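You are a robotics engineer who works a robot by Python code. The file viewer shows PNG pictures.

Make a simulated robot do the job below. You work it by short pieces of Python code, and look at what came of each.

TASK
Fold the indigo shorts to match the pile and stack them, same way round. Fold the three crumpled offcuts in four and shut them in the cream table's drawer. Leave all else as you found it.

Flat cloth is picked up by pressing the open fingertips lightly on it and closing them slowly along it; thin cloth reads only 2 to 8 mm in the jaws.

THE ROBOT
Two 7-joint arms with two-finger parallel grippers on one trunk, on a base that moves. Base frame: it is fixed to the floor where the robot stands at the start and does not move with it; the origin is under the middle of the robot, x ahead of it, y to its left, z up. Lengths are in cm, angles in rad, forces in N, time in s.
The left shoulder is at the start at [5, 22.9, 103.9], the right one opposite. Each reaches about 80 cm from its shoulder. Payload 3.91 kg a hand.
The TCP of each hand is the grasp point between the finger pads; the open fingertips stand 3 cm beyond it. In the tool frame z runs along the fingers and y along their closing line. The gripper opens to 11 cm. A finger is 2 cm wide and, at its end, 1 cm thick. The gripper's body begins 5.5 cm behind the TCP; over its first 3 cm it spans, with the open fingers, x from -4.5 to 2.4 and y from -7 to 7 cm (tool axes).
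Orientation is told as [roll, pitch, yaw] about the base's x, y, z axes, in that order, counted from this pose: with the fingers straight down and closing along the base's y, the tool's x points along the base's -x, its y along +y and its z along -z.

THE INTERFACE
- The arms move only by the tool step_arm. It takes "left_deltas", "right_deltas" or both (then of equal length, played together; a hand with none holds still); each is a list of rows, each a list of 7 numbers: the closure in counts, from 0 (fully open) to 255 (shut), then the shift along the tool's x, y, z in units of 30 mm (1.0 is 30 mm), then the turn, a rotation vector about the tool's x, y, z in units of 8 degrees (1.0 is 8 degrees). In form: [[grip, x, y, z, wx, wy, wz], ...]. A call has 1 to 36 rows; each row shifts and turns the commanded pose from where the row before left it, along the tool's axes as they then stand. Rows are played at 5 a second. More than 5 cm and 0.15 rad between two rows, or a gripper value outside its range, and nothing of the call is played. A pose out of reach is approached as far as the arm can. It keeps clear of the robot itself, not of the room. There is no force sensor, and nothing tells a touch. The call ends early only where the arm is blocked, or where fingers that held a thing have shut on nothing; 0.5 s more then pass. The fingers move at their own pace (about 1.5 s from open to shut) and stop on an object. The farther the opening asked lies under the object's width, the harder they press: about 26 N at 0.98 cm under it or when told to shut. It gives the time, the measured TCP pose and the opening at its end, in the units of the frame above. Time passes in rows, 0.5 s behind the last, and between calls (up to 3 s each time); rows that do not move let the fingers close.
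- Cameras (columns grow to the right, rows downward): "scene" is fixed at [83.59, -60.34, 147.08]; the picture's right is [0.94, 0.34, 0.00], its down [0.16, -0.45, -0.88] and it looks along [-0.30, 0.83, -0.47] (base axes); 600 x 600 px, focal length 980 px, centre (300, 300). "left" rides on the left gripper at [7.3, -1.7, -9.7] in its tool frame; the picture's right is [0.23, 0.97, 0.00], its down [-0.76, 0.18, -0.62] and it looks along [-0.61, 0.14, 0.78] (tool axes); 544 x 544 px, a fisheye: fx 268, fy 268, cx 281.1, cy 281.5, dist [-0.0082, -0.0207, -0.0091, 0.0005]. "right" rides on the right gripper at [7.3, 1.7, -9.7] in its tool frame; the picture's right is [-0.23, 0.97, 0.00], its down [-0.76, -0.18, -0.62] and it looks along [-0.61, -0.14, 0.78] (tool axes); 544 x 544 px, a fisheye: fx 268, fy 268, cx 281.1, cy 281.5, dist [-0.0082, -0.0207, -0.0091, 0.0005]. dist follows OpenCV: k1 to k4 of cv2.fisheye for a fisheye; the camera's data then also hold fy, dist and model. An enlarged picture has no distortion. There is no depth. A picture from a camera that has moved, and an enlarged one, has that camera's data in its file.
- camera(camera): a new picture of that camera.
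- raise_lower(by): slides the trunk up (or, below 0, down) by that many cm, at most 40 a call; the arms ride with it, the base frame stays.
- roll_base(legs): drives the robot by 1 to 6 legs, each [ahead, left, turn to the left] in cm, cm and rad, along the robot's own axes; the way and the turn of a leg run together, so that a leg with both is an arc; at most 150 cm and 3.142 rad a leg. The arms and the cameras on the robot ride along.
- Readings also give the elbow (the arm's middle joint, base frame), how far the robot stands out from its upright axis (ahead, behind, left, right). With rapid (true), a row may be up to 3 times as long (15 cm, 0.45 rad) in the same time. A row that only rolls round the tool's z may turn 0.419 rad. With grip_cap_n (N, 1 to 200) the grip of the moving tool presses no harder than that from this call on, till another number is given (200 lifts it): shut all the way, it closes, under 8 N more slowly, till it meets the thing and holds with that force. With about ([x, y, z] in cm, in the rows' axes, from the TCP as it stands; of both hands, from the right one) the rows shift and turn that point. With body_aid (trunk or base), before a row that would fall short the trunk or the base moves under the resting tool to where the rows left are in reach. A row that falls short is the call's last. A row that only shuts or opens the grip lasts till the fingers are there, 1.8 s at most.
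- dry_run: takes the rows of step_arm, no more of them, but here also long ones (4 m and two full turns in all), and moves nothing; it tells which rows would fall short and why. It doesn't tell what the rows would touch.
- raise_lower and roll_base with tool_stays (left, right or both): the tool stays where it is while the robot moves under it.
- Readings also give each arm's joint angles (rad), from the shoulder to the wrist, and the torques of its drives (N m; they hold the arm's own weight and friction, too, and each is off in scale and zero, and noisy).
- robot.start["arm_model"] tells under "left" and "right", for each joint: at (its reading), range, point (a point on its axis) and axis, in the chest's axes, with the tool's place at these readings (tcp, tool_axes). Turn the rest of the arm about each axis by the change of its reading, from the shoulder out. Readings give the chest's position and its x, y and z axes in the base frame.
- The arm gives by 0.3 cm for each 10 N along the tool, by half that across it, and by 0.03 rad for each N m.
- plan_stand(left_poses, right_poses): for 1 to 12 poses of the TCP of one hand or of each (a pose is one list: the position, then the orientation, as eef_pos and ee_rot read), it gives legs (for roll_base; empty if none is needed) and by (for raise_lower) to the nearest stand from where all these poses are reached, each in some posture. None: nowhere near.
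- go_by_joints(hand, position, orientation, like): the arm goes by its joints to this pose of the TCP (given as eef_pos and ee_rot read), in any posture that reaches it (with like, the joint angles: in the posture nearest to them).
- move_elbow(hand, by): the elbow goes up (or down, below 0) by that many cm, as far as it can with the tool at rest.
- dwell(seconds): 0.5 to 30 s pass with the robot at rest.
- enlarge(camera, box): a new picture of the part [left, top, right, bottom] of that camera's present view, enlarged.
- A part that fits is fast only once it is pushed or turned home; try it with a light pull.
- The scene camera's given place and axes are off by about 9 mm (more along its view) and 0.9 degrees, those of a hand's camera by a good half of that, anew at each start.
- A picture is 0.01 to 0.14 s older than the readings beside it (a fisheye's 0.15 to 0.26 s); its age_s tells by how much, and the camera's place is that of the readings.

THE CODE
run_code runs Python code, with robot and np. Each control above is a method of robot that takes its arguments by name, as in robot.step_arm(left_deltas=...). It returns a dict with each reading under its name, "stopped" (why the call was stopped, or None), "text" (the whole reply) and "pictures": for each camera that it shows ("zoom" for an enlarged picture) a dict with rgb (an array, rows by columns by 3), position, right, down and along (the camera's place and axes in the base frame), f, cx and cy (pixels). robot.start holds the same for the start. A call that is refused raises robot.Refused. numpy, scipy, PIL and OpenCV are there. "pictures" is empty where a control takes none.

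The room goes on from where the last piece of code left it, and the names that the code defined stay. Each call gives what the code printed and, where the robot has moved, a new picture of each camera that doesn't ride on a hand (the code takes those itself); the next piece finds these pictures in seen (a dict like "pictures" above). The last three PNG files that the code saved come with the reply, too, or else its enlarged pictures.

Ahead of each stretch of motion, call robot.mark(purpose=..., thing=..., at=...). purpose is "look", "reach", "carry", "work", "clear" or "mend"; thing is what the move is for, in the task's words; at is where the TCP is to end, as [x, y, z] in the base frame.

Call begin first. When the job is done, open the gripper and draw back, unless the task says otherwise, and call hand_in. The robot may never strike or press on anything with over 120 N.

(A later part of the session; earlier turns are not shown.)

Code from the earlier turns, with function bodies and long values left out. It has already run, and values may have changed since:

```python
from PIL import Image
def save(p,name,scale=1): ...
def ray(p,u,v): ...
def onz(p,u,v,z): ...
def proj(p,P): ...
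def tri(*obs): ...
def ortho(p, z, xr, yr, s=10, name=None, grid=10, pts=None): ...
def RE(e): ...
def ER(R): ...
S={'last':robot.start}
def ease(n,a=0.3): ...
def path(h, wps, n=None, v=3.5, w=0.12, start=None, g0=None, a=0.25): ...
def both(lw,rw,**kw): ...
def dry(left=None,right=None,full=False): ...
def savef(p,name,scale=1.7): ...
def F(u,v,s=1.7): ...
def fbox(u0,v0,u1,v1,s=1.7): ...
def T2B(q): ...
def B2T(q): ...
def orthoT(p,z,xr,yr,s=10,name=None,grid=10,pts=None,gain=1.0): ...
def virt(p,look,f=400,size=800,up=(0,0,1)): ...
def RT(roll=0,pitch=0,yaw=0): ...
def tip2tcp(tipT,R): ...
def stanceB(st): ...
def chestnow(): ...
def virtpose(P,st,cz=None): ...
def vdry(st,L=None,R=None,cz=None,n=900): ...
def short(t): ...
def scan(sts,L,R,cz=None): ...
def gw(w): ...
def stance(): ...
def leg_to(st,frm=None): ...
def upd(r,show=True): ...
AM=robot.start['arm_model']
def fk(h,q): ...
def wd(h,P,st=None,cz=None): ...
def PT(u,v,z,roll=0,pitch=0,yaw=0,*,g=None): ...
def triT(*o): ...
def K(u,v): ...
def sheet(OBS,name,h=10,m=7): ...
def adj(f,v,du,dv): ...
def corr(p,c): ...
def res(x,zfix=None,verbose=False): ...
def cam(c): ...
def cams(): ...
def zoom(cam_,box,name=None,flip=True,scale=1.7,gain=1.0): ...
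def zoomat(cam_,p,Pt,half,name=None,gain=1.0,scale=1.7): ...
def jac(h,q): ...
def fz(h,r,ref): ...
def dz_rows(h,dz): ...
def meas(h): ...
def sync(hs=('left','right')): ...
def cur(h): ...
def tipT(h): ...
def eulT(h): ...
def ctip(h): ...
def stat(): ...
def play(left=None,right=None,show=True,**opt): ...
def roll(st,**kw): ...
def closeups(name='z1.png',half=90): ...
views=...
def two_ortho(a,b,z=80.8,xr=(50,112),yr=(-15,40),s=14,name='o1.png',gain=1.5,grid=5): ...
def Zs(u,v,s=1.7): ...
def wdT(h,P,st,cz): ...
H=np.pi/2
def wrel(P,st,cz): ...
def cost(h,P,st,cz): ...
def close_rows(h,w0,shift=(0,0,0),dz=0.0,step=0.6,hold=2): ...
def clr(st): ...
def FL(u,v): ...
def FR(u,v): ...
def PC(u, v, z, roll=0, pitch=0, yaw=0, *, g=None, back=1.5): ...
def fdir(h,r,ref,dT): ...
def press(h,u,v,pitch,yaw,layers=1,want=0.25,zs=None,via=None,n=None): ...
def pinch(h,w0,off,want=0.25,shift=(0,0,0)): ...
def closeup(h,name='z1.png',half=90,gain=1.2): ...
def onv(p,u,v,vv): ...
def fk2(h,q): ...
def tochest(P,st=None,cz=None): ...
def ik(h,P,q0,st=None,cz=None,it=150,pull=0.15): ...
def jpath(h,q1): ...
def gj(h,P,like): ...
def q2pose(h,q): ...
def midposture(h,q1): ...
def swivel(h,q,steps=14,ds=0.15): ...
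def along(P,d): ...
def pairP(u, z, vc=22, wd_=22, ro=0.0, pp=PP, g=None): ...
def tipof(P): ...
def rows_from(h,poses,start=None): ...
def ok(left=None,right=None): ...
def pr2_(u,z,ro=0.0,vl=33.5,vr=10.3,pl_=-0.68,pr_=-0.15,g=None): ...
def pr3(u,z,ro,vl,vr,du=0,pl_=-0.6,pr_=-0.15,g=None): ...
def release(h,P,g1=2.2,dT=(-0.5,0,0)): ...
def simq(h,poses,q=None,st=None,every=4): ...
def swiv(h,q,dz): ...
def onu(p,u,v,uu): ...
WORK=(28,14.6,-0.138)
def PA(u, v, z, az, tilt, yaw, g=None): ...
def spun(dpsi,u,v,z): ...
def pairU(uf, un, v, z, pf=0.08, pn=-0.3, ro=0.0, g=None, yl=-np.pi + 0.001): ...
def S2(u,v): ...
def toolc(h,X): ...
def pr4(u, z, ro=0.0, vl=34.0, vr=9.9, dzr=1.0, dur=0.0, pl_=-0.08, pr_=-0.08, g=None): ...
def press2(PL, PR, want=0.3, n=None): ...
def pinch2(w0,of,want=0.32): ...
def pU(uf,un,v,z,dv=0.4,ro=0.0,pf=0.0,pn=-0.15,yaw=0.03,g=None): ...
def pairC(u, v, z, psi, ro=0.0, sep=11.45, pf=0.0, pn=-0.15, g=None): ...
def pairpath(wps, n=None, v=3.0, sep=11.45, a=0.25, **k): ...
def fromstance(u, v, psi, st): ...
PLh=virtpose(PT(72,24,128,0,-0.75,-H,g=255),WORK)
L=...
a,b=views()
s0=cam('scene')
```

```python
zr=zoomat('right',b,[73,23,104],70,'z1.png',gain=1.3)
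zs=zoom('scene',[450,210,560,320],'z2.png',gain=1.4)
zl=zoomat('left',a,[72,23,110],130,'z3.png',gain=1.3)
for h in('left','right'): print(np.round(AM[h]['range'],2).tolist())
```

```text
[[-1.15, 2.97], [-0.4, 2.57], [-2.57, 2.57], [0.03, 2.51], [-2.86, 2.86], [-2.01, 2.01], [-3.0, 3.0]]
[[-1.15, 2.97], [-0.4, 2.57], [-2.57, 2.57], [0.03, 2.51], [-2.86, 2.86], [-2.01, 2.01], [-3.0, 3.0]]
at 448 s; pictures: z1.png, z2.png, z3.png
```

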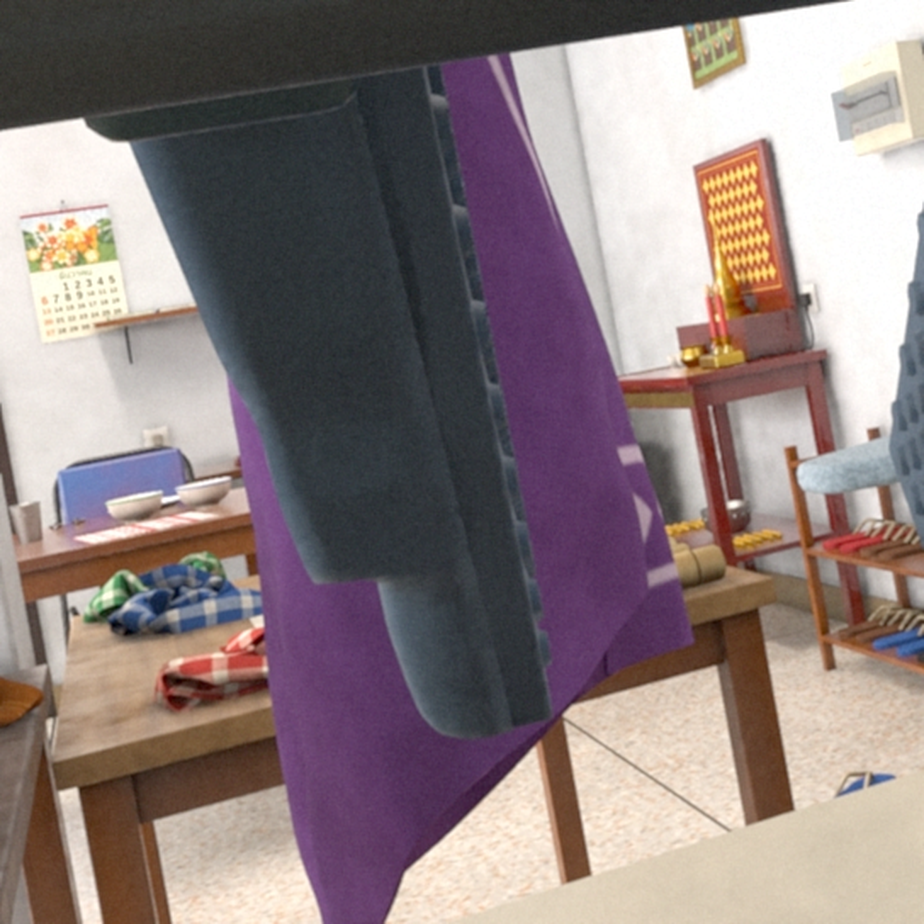

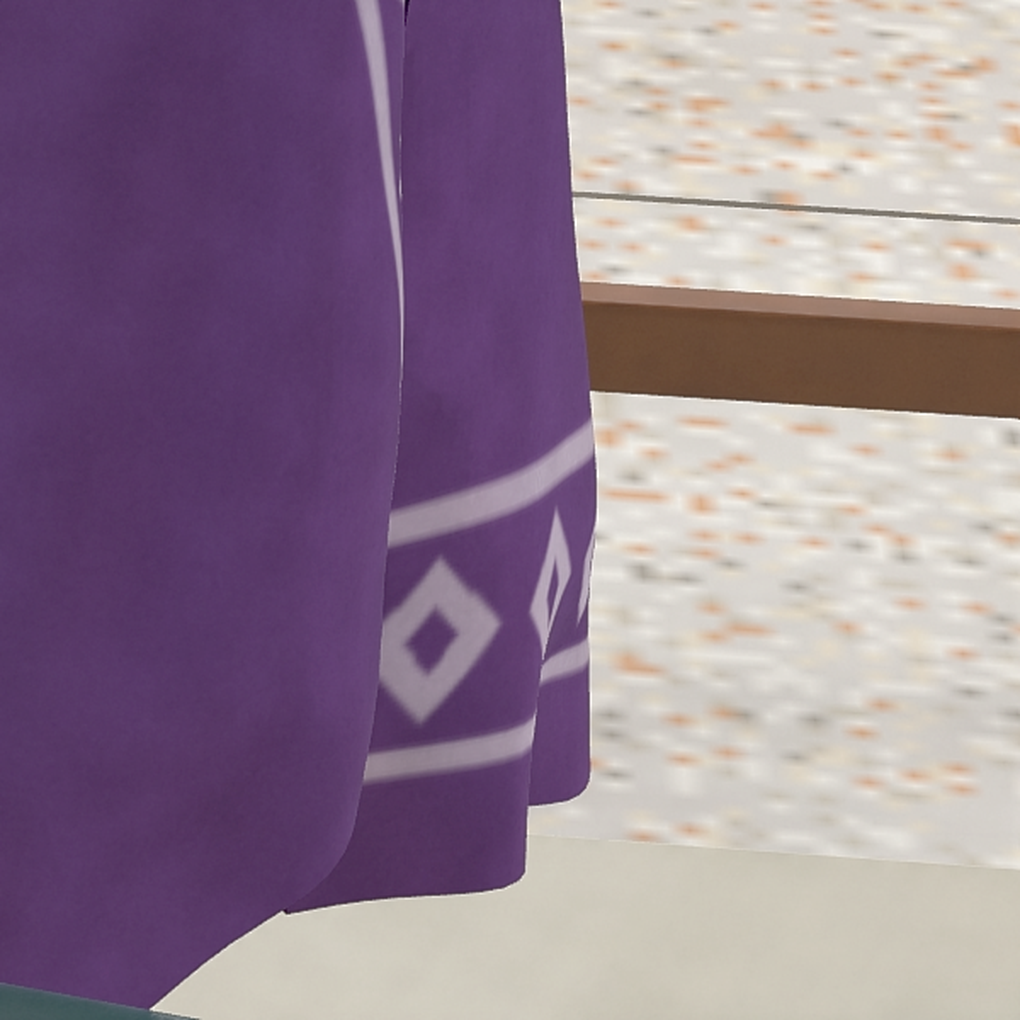

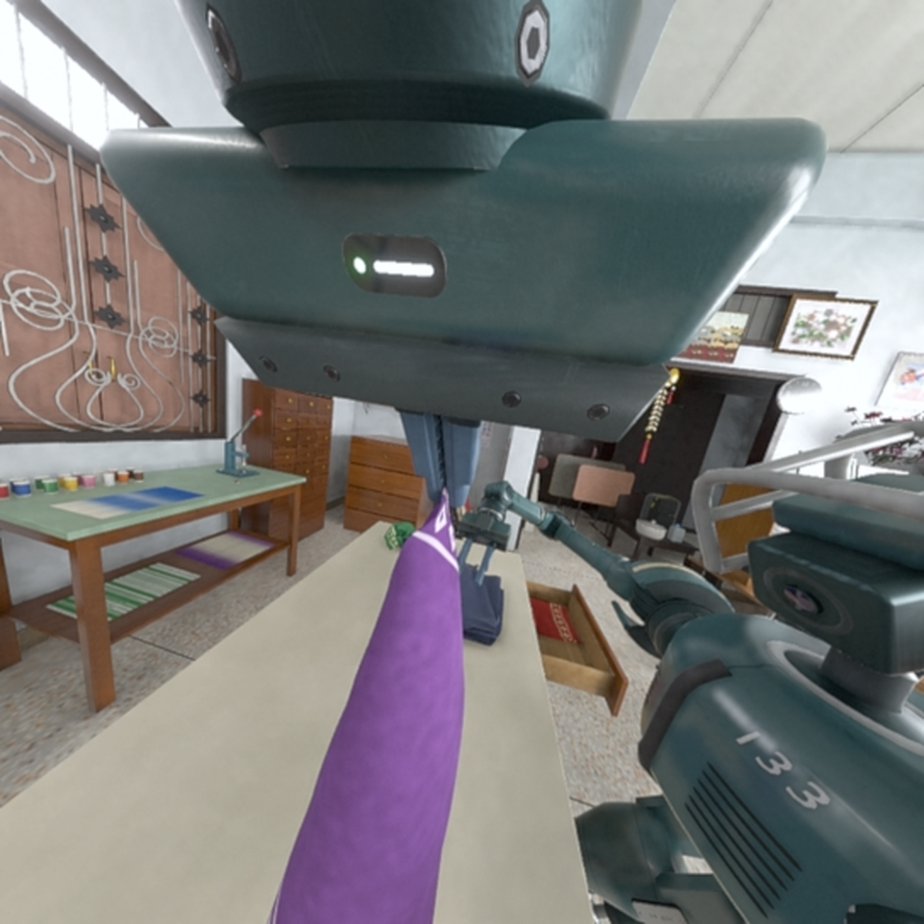

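```python
zt=zoom('right',[int(FR(1085,545)[0]-35),int(FR(1085,545)[1]-35),int(FR(1085,545)[0]+35),int(FR(1085,545)[1]+35)],'z1.png',gain=1.3)
for vv in (21,23.5,26): print(onv(b,*FR(1087,570),vv))
print('D',triT((zr,*F(608,675)),(zs,*Zs(283,912))))
print('kink',triT((zr,*F(692,640)),(zs,*Zs(525,880))))
print(B2T(b['position']))
```

```text
[67.4 21.  89.8]
[67.6 23.5 88.6]
[67.8 26.  87.4]
D (array([75.14, 23.15, 97.71]), [0.42, 0.42])
kink (array([78.01, 25.08, 97.49]), [0.51, 0.51])
[ 65.13464856 -13.46271406 106.4224938 ]
at 448 s; pictures: z1.png
```

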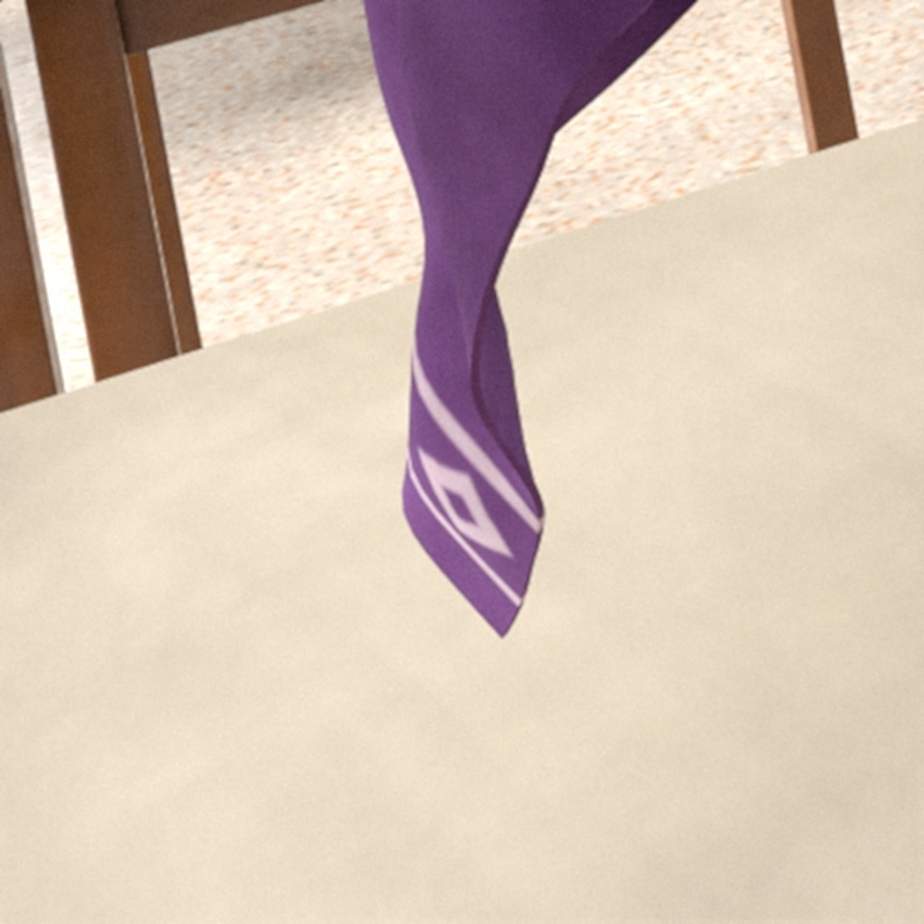

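```python
b0=b; zt0=zt
robot.mark(purpose='reach',thing='purple offcut',at=T2B([67.6,23.5,92]).tolist())
R=path('right',[PT(67.0,14.5,93.5,0,-1.1,1.5,g=gw(3.6))],v=3.0)
if ok(right=R):
    play(right=R); stat()
    b=cam('right'); zt=zoomat('right',b,[67.6,23.5,91],70,'z1.png',gain=1.3)
    s0=cam('scene'); zs=zoomat('scene',s0,[68,22,94],70,'z2.png',gain=1.3)
```

```text
every row is in reach
t 450.4 stopped None stance [28.036 14.573 -0.146] cz 103.54
  left tip [ 72.11  23.62 128.01] off [-0.02  0.07  0.01] rpy [-0.   -0.75 -1.58] w 0.18 elb [ 55.  52. 123.] q [ 2.43  0.67 -1.57  1.09  2.55 -1.74 -0.57]
  right tip [66.92 14.57 93.53] off [-0.08  0.07  0.03] rpy [ 0.01 -1.1   1.49] w 3.63 elb [ 51. -31.  99.] q [ 1.36  0.71 -1.32  2.01  1.98 -0.74 -0.56]
t 450.4 stopped None stance [28.036 14.573 -0.146] cz 103.54
  left tip [ 72.11  23.62 128.01] off [-0.02  0.07  0.01] rpy [-0.   -0.75 -1.58] w 0.18 elb [ 55.  52. 123.] q [ 2.43  0.67 -1.57  1.09  2.55 -1.74 -0.57]
  right tip [66.92 14.57 93.53] off [-0.08  0.07  0.03] rpy [ 0.01 -1.1   1.49] w 3.63 elb [ 51. -31.  99.] q [ 1.36  0.71 -1.32  2.01  1.98 -0.74 -0.56]
at 451 s; pictures: scene, z1.png, z2.png
```

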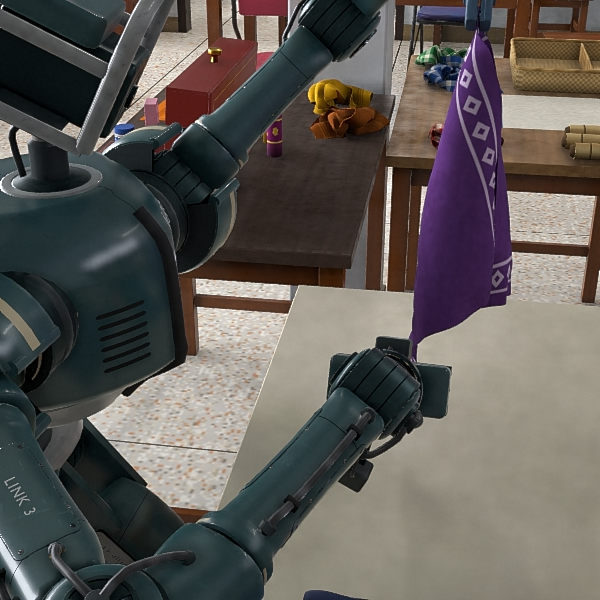

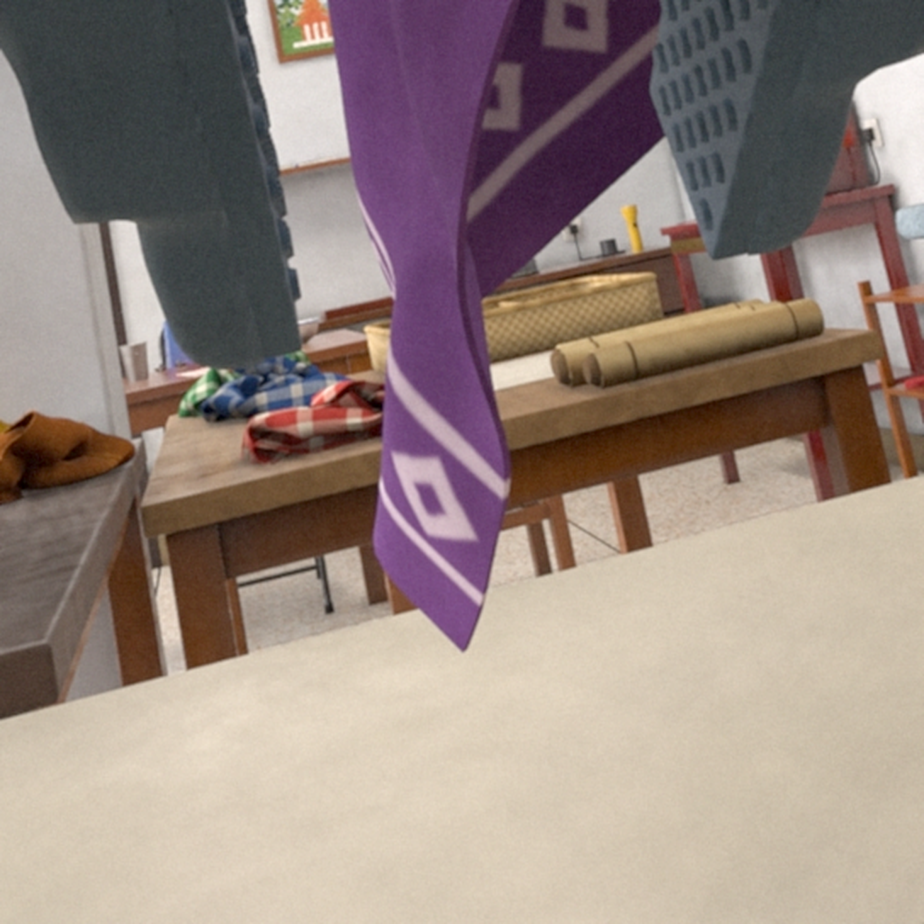

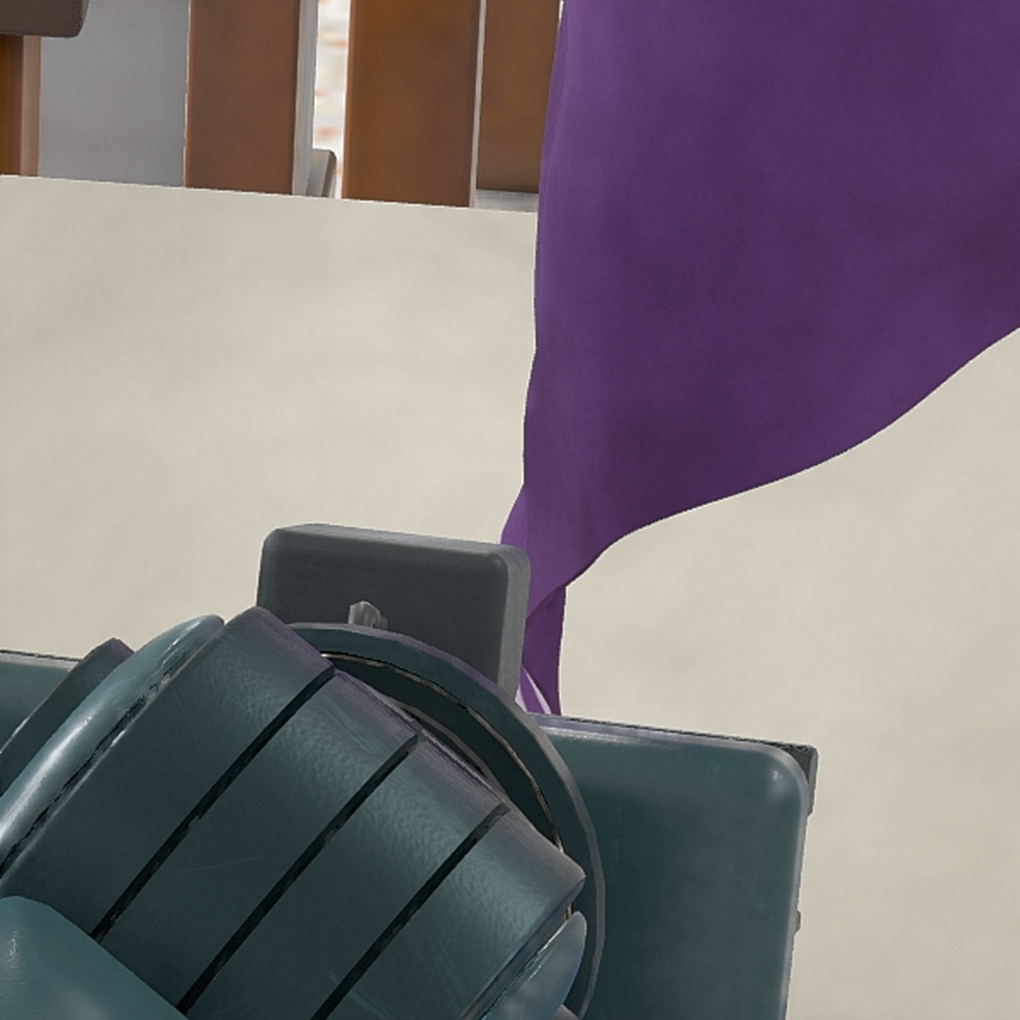

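```python
print('tip',triT((zt0,*F(503,636)),(zt,*F(465,651))))
print('line2 end',triT((zt0,*F(520,603)),(zt,*F(483,603))))
print('line1 end',triT((zt0,*F(541,524)),(zt,*F(505,491))))
print('diamond',triT((zt0,*F(463,509)),(zt,*F(431,497))))
print('left bulge',triT((zt0,*F(403,505)),(zt,*F(374,545))))
```

```text
tip (array([67.57, 26.97, 86.78]), [0.25, 0.25])
line2 end (array([67.84, 25.92, 87.66]), [0.22, 0.22])
line1 end (array([68.19, 23.96, 89.54]), [0.18, 0.18])
diamond (array([67.27, 25.26, 89.52]), [0.21, 0.21])
left bulge (array([66.56, 28.38, 88.52]), [0.27, 0.27])
at 451 s; pictures: none, as the robot has not moved
```

```python
robot.mark(purpose='reach',thing='purple offcut',at=T2B([67.4,24.2,89.3]).tolist())
R=path('right',[PT(67.2,21,89.6,0,-1.3,1.53,g=gw(3.3)),PT(67.4,27.1,88.6,0,-1.33,1.55,g=gw(3.0))],v=2.2)
if ok(right=R):
    play(right=R,show=False); stat()
    zt=closeup('right','z1.png',half=80)
    s0=cam('scene'); zs=zoomat('scene',s0,[68,22,94],70,'z2.png',gain=1.3)
```

```text
every row is in reach
t 452.8 stopped None stance [28.065 14.567 -0.146] cz 103.66
  left tip [ 72.11  23.61 128.01] off [-0.01  0.06  0.01] rpy [-0.   -0.75 -1.58] w 0.18 elb [ 55.  52. 123.] q [ 2.43  0.67 -1.57  1.1   2.55 -1.74 -0.57]
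  right tip [67.38 27.15 88.59] off [-0.02  0.05 -0.01] rpy [ 0.02 -1.33  1.53] w 3.03 elb [ 55. -22.  91.] q [ 1.13  0.36 -1.38  1.79  1.91 -0.48 -0.75]
at 454 s; pictures: scene, z1.png, z2.png
```

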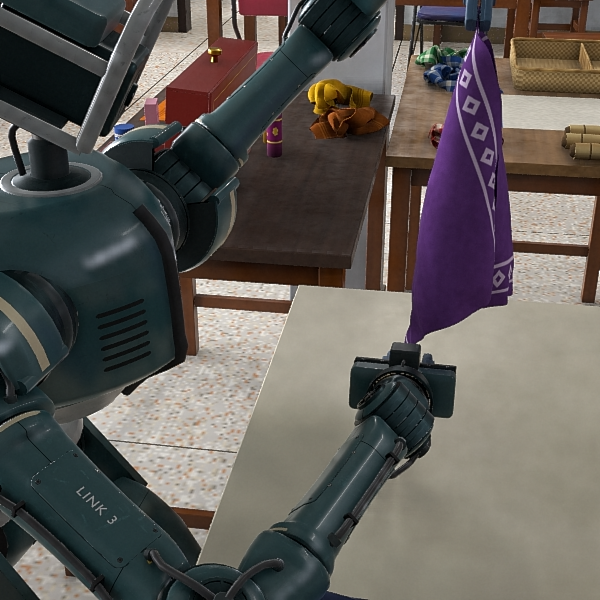

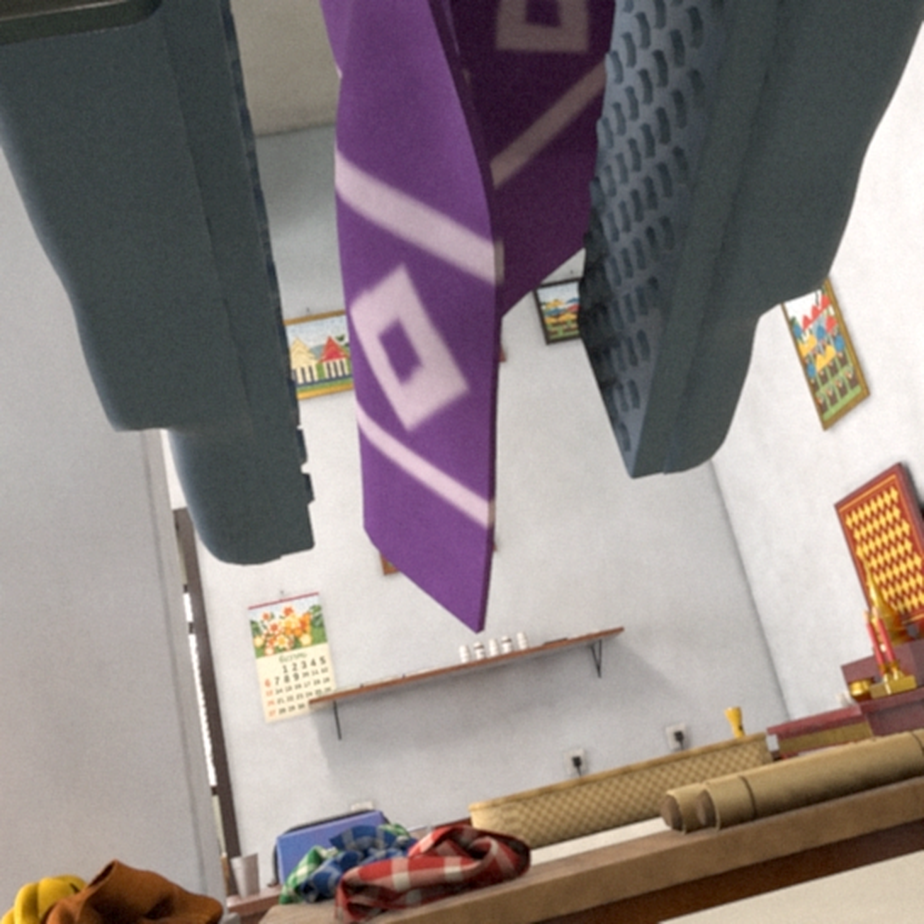

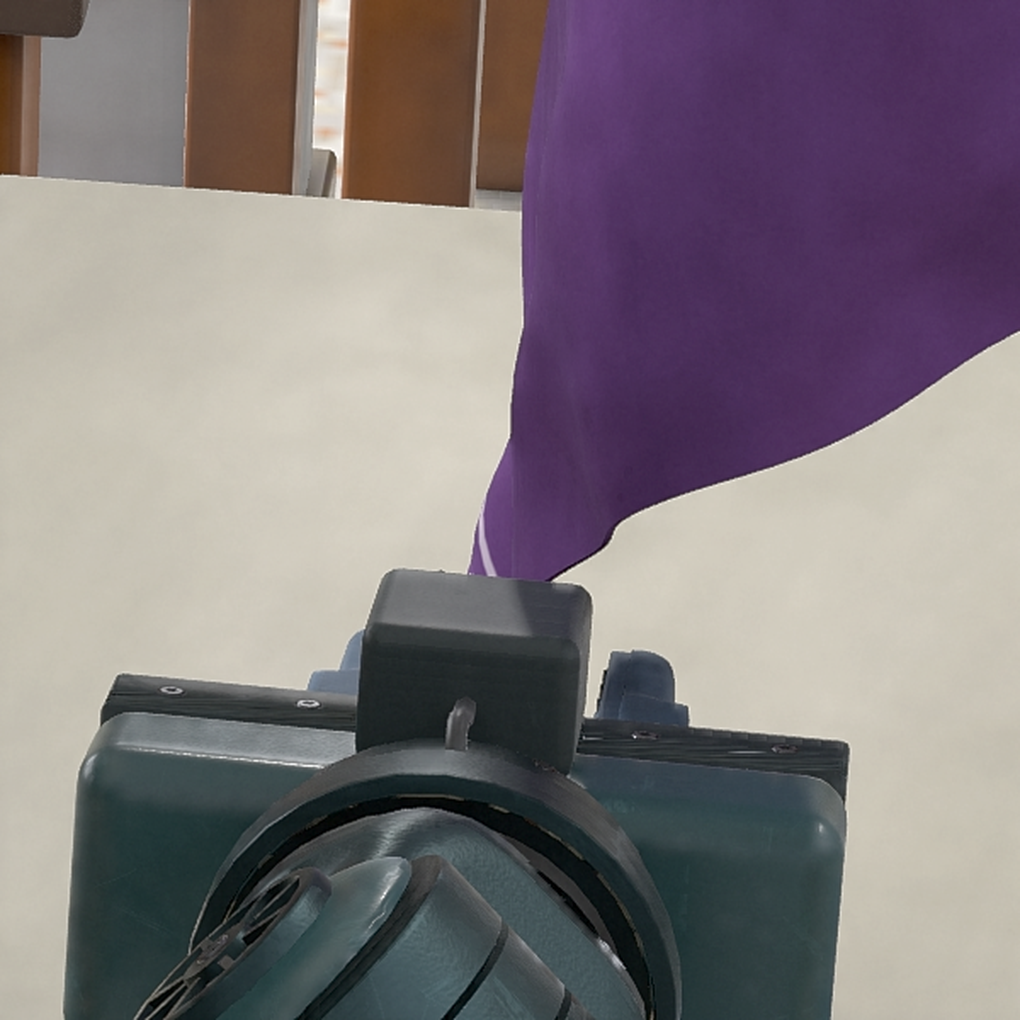

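```python
robot.mark(purpose='work',thing='purple offcut',at=T2B([68,1,110]).tolist())
p,Rr=cur('right'); play(right=[(p,Rr,255.0)],show=False); print(S['last']['right_grip_width'])
def diagw(th,mid,sep,pl_,pr_,du=0):
    e=np.array([du,np.sin(th),np.cos(th)])*sep/2; m=np.array(mid,float)
    return PT(*(m+e),0,pl_,-H),PT(*(m-e),0,pr_,H)
W=[diagw(0.25,(69.5,22.5,109.5),38.0,-0.77,-1.15,0.08),diagw(0.7,(69,20.5,110),38,-0.82,-0.85,0.03),diagw(1.15,(68.5,20,110),38.3,-0.88,-0.55),diagw(H,(68,20,110),38.6,-0.9,-0.35)]
L,R=both([w[0] for w in W],[w[1] for w in W],v=3.0)
print(len(L),[round(float(np.linalg.norm(tipof(l)-tipof(r))),1) for l,r in zip(L,R)])
if S['last']['right_grip_width']>0.08 and ok(L,R):
    play(L,R,show=False); stat(); a,b=views()
    s0=cam('scene'); zs=zoomat('scene',s0,[68,20,98],150,'z2.png',gain=1.3)
```

```text
0.18
17 [39.6, 39.2, 38.9, 38.5, 38.0, 37.5, 37.3, 37.5, 37.7, 37.9, 38.1, 38.2, 38.1, 38.3, 38.4, 38.5, 38.6]
every row is in reach
t 458.8 stopped None stance [28.067 14.577 -0.146] cz 103.67
  left tip [ 68.02  39.33 110.01] off [0.02 0.03 0.01] rpy [ 0.   -0.9  -1.57] w 0.18 elb [ 45.  66. 107.] q [ 2.19  1.46 -1.58  1.74  2.53 -1.62 -0.83]
  right tip [ 68.03   0.76 110.07] off [0.03 0.06 0.07] rpy [ 0.   -0.35  1.57] w 0.18 elb [ 52. -27. 116.] q [ 2.    0.56 -1.3   1.52  2.16 -1.78 -0.54]
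at 460 s; pictures: scene, v.png, z2.png
```

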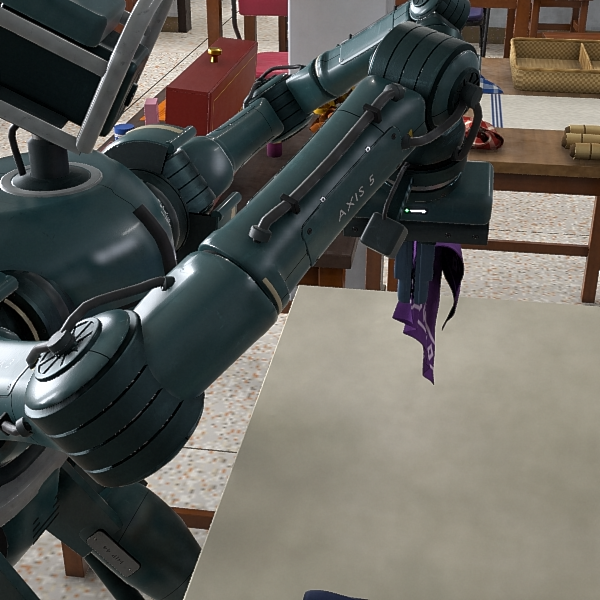

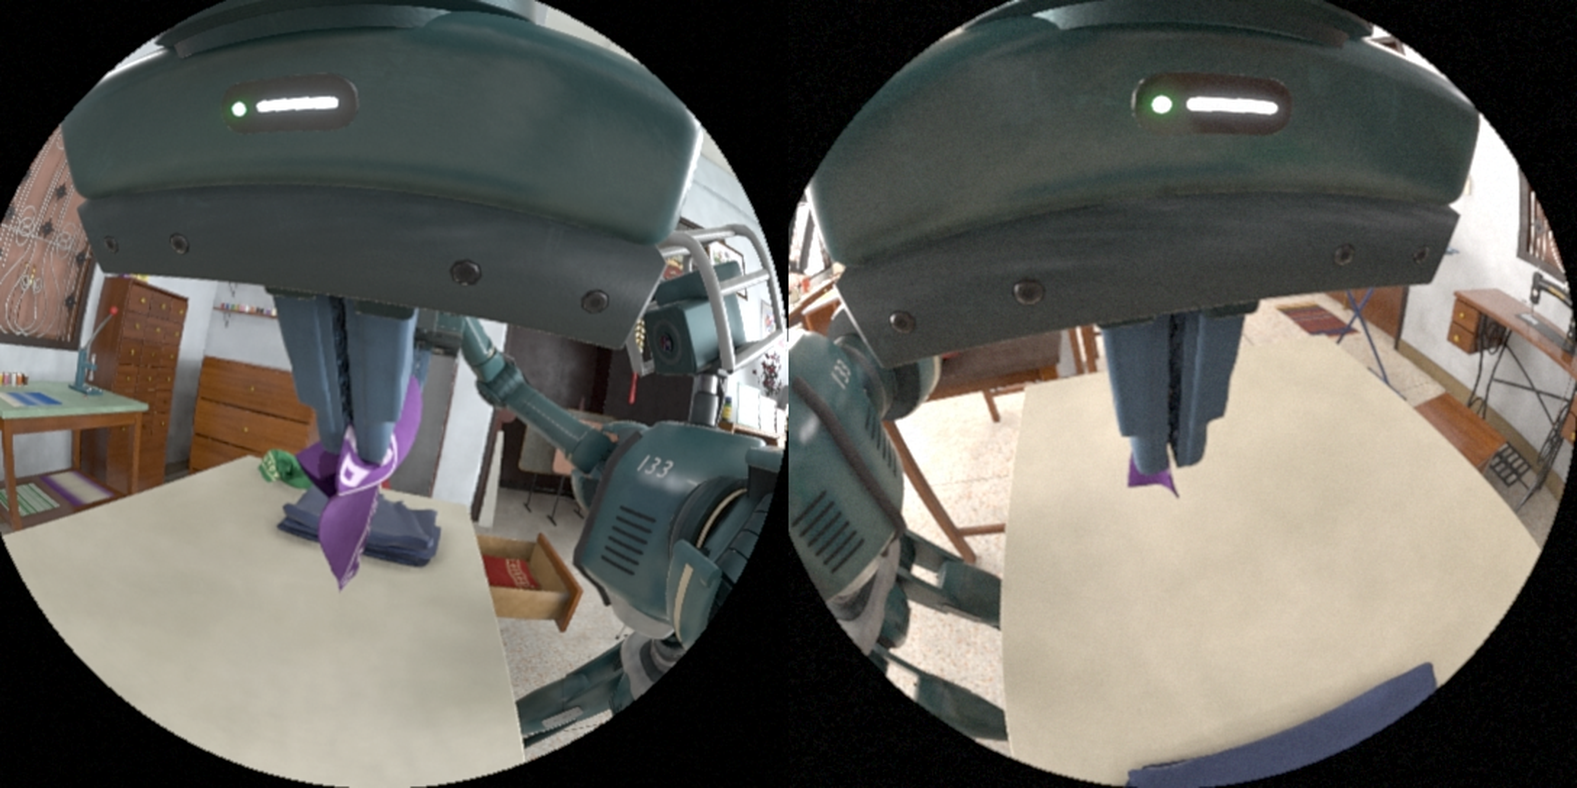

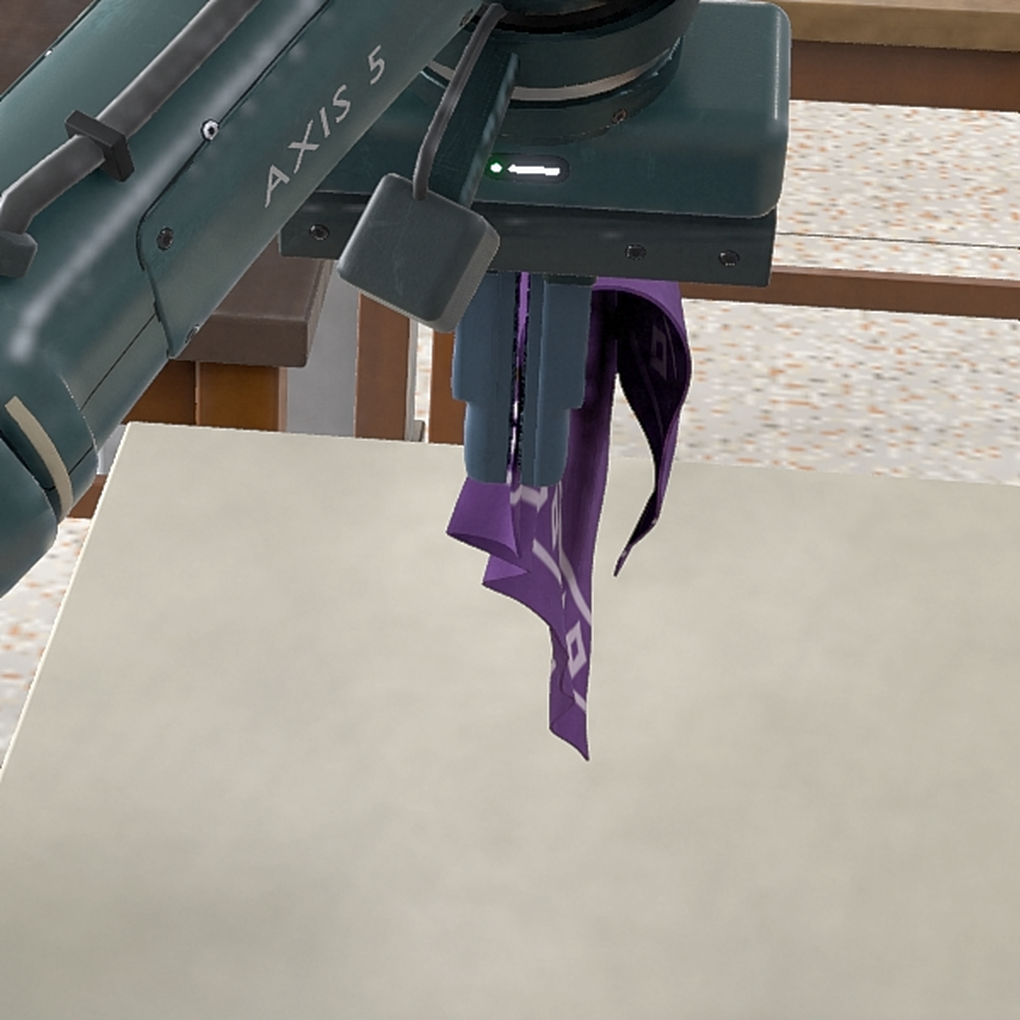

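```python
c=FL(335,505); zl=zoom('left',[c[0]-70,c[1]-70,c[0]+70,c[1]+70],'z1.png',gain=1.5)
c=FR(1160,470); zr=zoom('right',[c[0]-45,c[1]-45,c[0]+45,c[1]+45],'z3.png',gain=1.5)
print('D',triT((a,*FL(341,591)),(zs,*Zs(588,761))),triT((b,*FR(1179,498)),(zs,*Zs(588,761))))
for vv in (15,20,25,30): print(onv(zs,*Zs(616,576),vv), proj(a,T2B(onv(zs,*Zs(616,576),vv))), (923-proj(zl,T2B(onv(zs,*Zs(616,576),vv)))*1.7).round())
```

```text
D (array([70.68, 18.34, 89.97]), [0.31, 0.31]) (array([70.62, 12.08, 93.73]), [0.35, 0.35])
[71.4 15.  98.7] [300.809164   195.53266931] [559. 379.]
[71.4 20.  96. ] [311.46718881 167.21226044] [495. 556.]
[71.5 25.  93.3] [324.93852822 134.11978971] [404. 792.]
[71.5 30.  90.6] [339.65356212  96.39500565] [ 282. 1126.]
at 460 s; pictures: z1.png, z3.png
```

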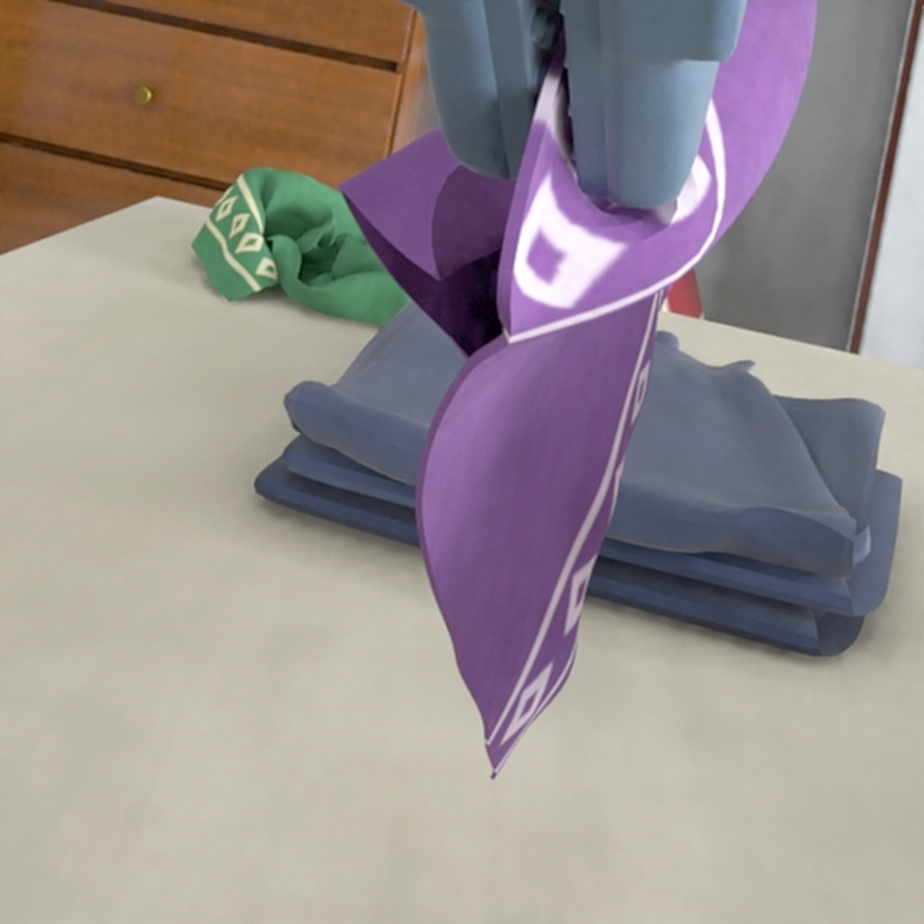

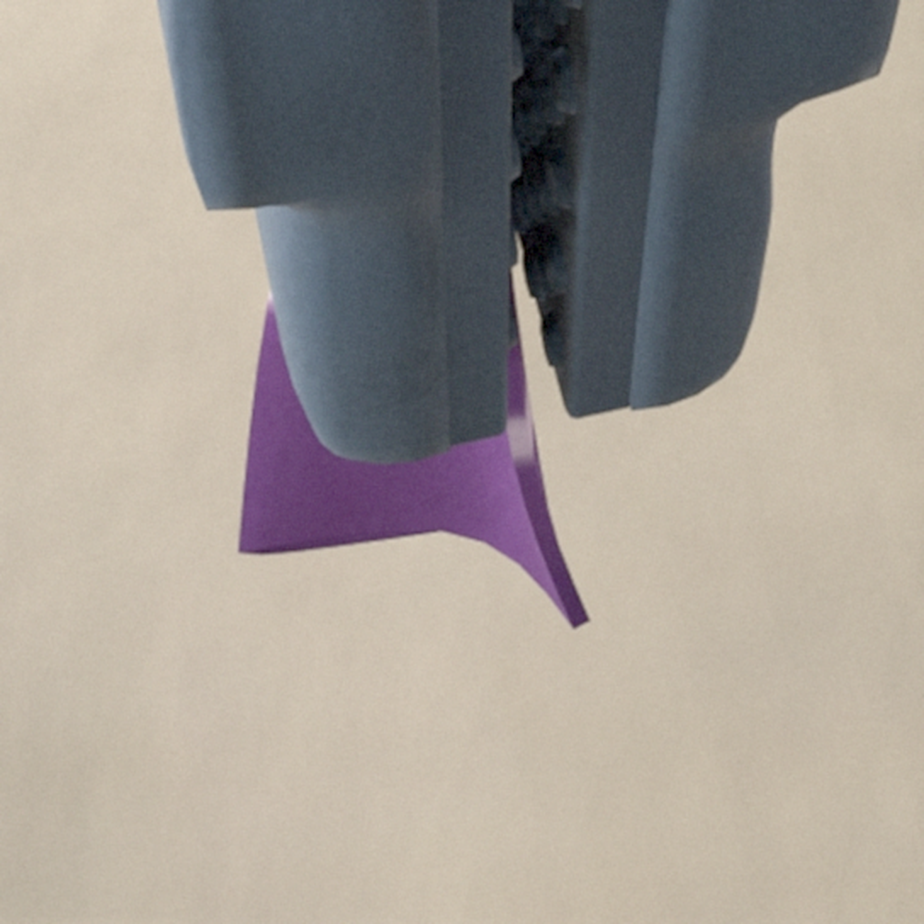

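```python
def dl(u,z,yl,pl_,ro,dzl=0,vl=39.0,vr=0.9): return PT(u,vl,z+dzl,0,pl_,yl),PT(u,vr,z,ro,-0.3,H)
W=[dl(63.5,101.5,-1.2,-0.65,0),dl(66.5,98.3,-0.9,-0.5,-0.05),dl(72,93.3,-0.5,-0.35,-0.12),dl(79,87.5,-0.05,-0.2,-0.2,0.5),dl(85.5,83,0.4,-0.1,-0.25,1.5,38.7,1.1)]
L,R=both([w[0] for w in W],[w[1] for w in W],v=3.0,w=0.135)
print(len(L),wd('left',L[-1]),wd('right',R[-1]),max((L[i][1].inv()*L[i+1][1]).magnitude() for i in range(len(L)-1)))
ok(L,R); q=simq('left',L); q=simq('right',R)
```

```text
21 47.2 50.5 0.12951334280021173
every row is in reach
0 [ 2.2   1.49 -1.58  1.79  2.51 -1.6  -0.8 ] [ 9. 54.  3.]
4 [ 2.21  1.69 -1.56  2.16  2.26 -1.53 -0.45] [ 4. 54. -1.]
8 [ 2.13  1.57 -1.6   2.27  1.88 -1.5   0.1 ] [ 7. 54.  1.]
12 [ 1.99  1.3  -1.74  2.1   1.62 -1.47  0.63] [14. 52.  4.]
16 [ 1.87  1.02 -1.83  1.73  1.6  -1.46  1.  ] [22. 48.  5.]
20 [ 1.81  0.9  -1.84  1.51  1.63 -1.46  1.14] [25. 46.  4.]
0 [ 2.    0.58 -1.29  1.56  2.16 -1.76 -0.52] [ 29. -38.  12.]
4 [ 1.94  0.68 -1.32  1.83  2.14 -1.66 -0.42] [ 28. -41.  10.]
8 [ 1.82  0.69 -1.41  1.87  1.94 -1.52 -0.47] [ 29. -41.   7.]
12 [ 1.7   0.63 -1.49  1.73  1.74 -1.38 -0.58] [ 31. -39.   4.]
16 [ 1.6   0.51 -1.55  1.49  1.63 -1.24 -0.71] [ 33. -36.   1.]
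20 [ 1.56  0.43 -1.56  1.33  1.6  -1.19 -0.79] [ 34. -34.  -0.]
at 460 s; pictures: scene
```

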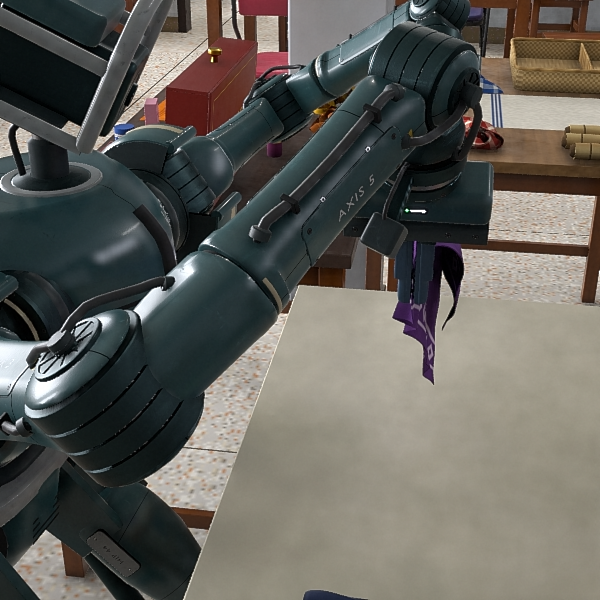

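```python
robot.mark(purpose='work',thing='purple offcut',at=W[-1][1][0].tolist())
play(L,R,show=False); stat(); a,b=views()
s0=cam('scene'); orthoT(s0,80.4,(50,100),(-10,50),s=16,name='o1.png',grid=5,gain=1.4)
two_ortho(a,b,z=80.4,xr=(50,100),yr=(-10,50),s=13,name='o2.png')
```

```text
t 465.0 stopped None stance [28.057 14.579 -0.146] cz 103.69
  left tip [85.52 38.79 84.55] off [0.02 0.09 0.05] rpy [ 0.  -0.1  0.4] w 0.18 elb [ 60.  56. 109.] q [ 1.83  0.89 -1.87  1.51  1.65 -1.45  1.14]
  right tip [85.45  1.13 82.95] off [-0.05  0.03 -0.05] rpy [-0.25 -0.3   1.58] w 0.18 elb [ 57. -24. 103.] q [ 1.56  0.44 -1.57  1.33  1.6  -1.18 -0.79]
at 465 s; pictures: scene, v.png, o1.png, o2.png
```

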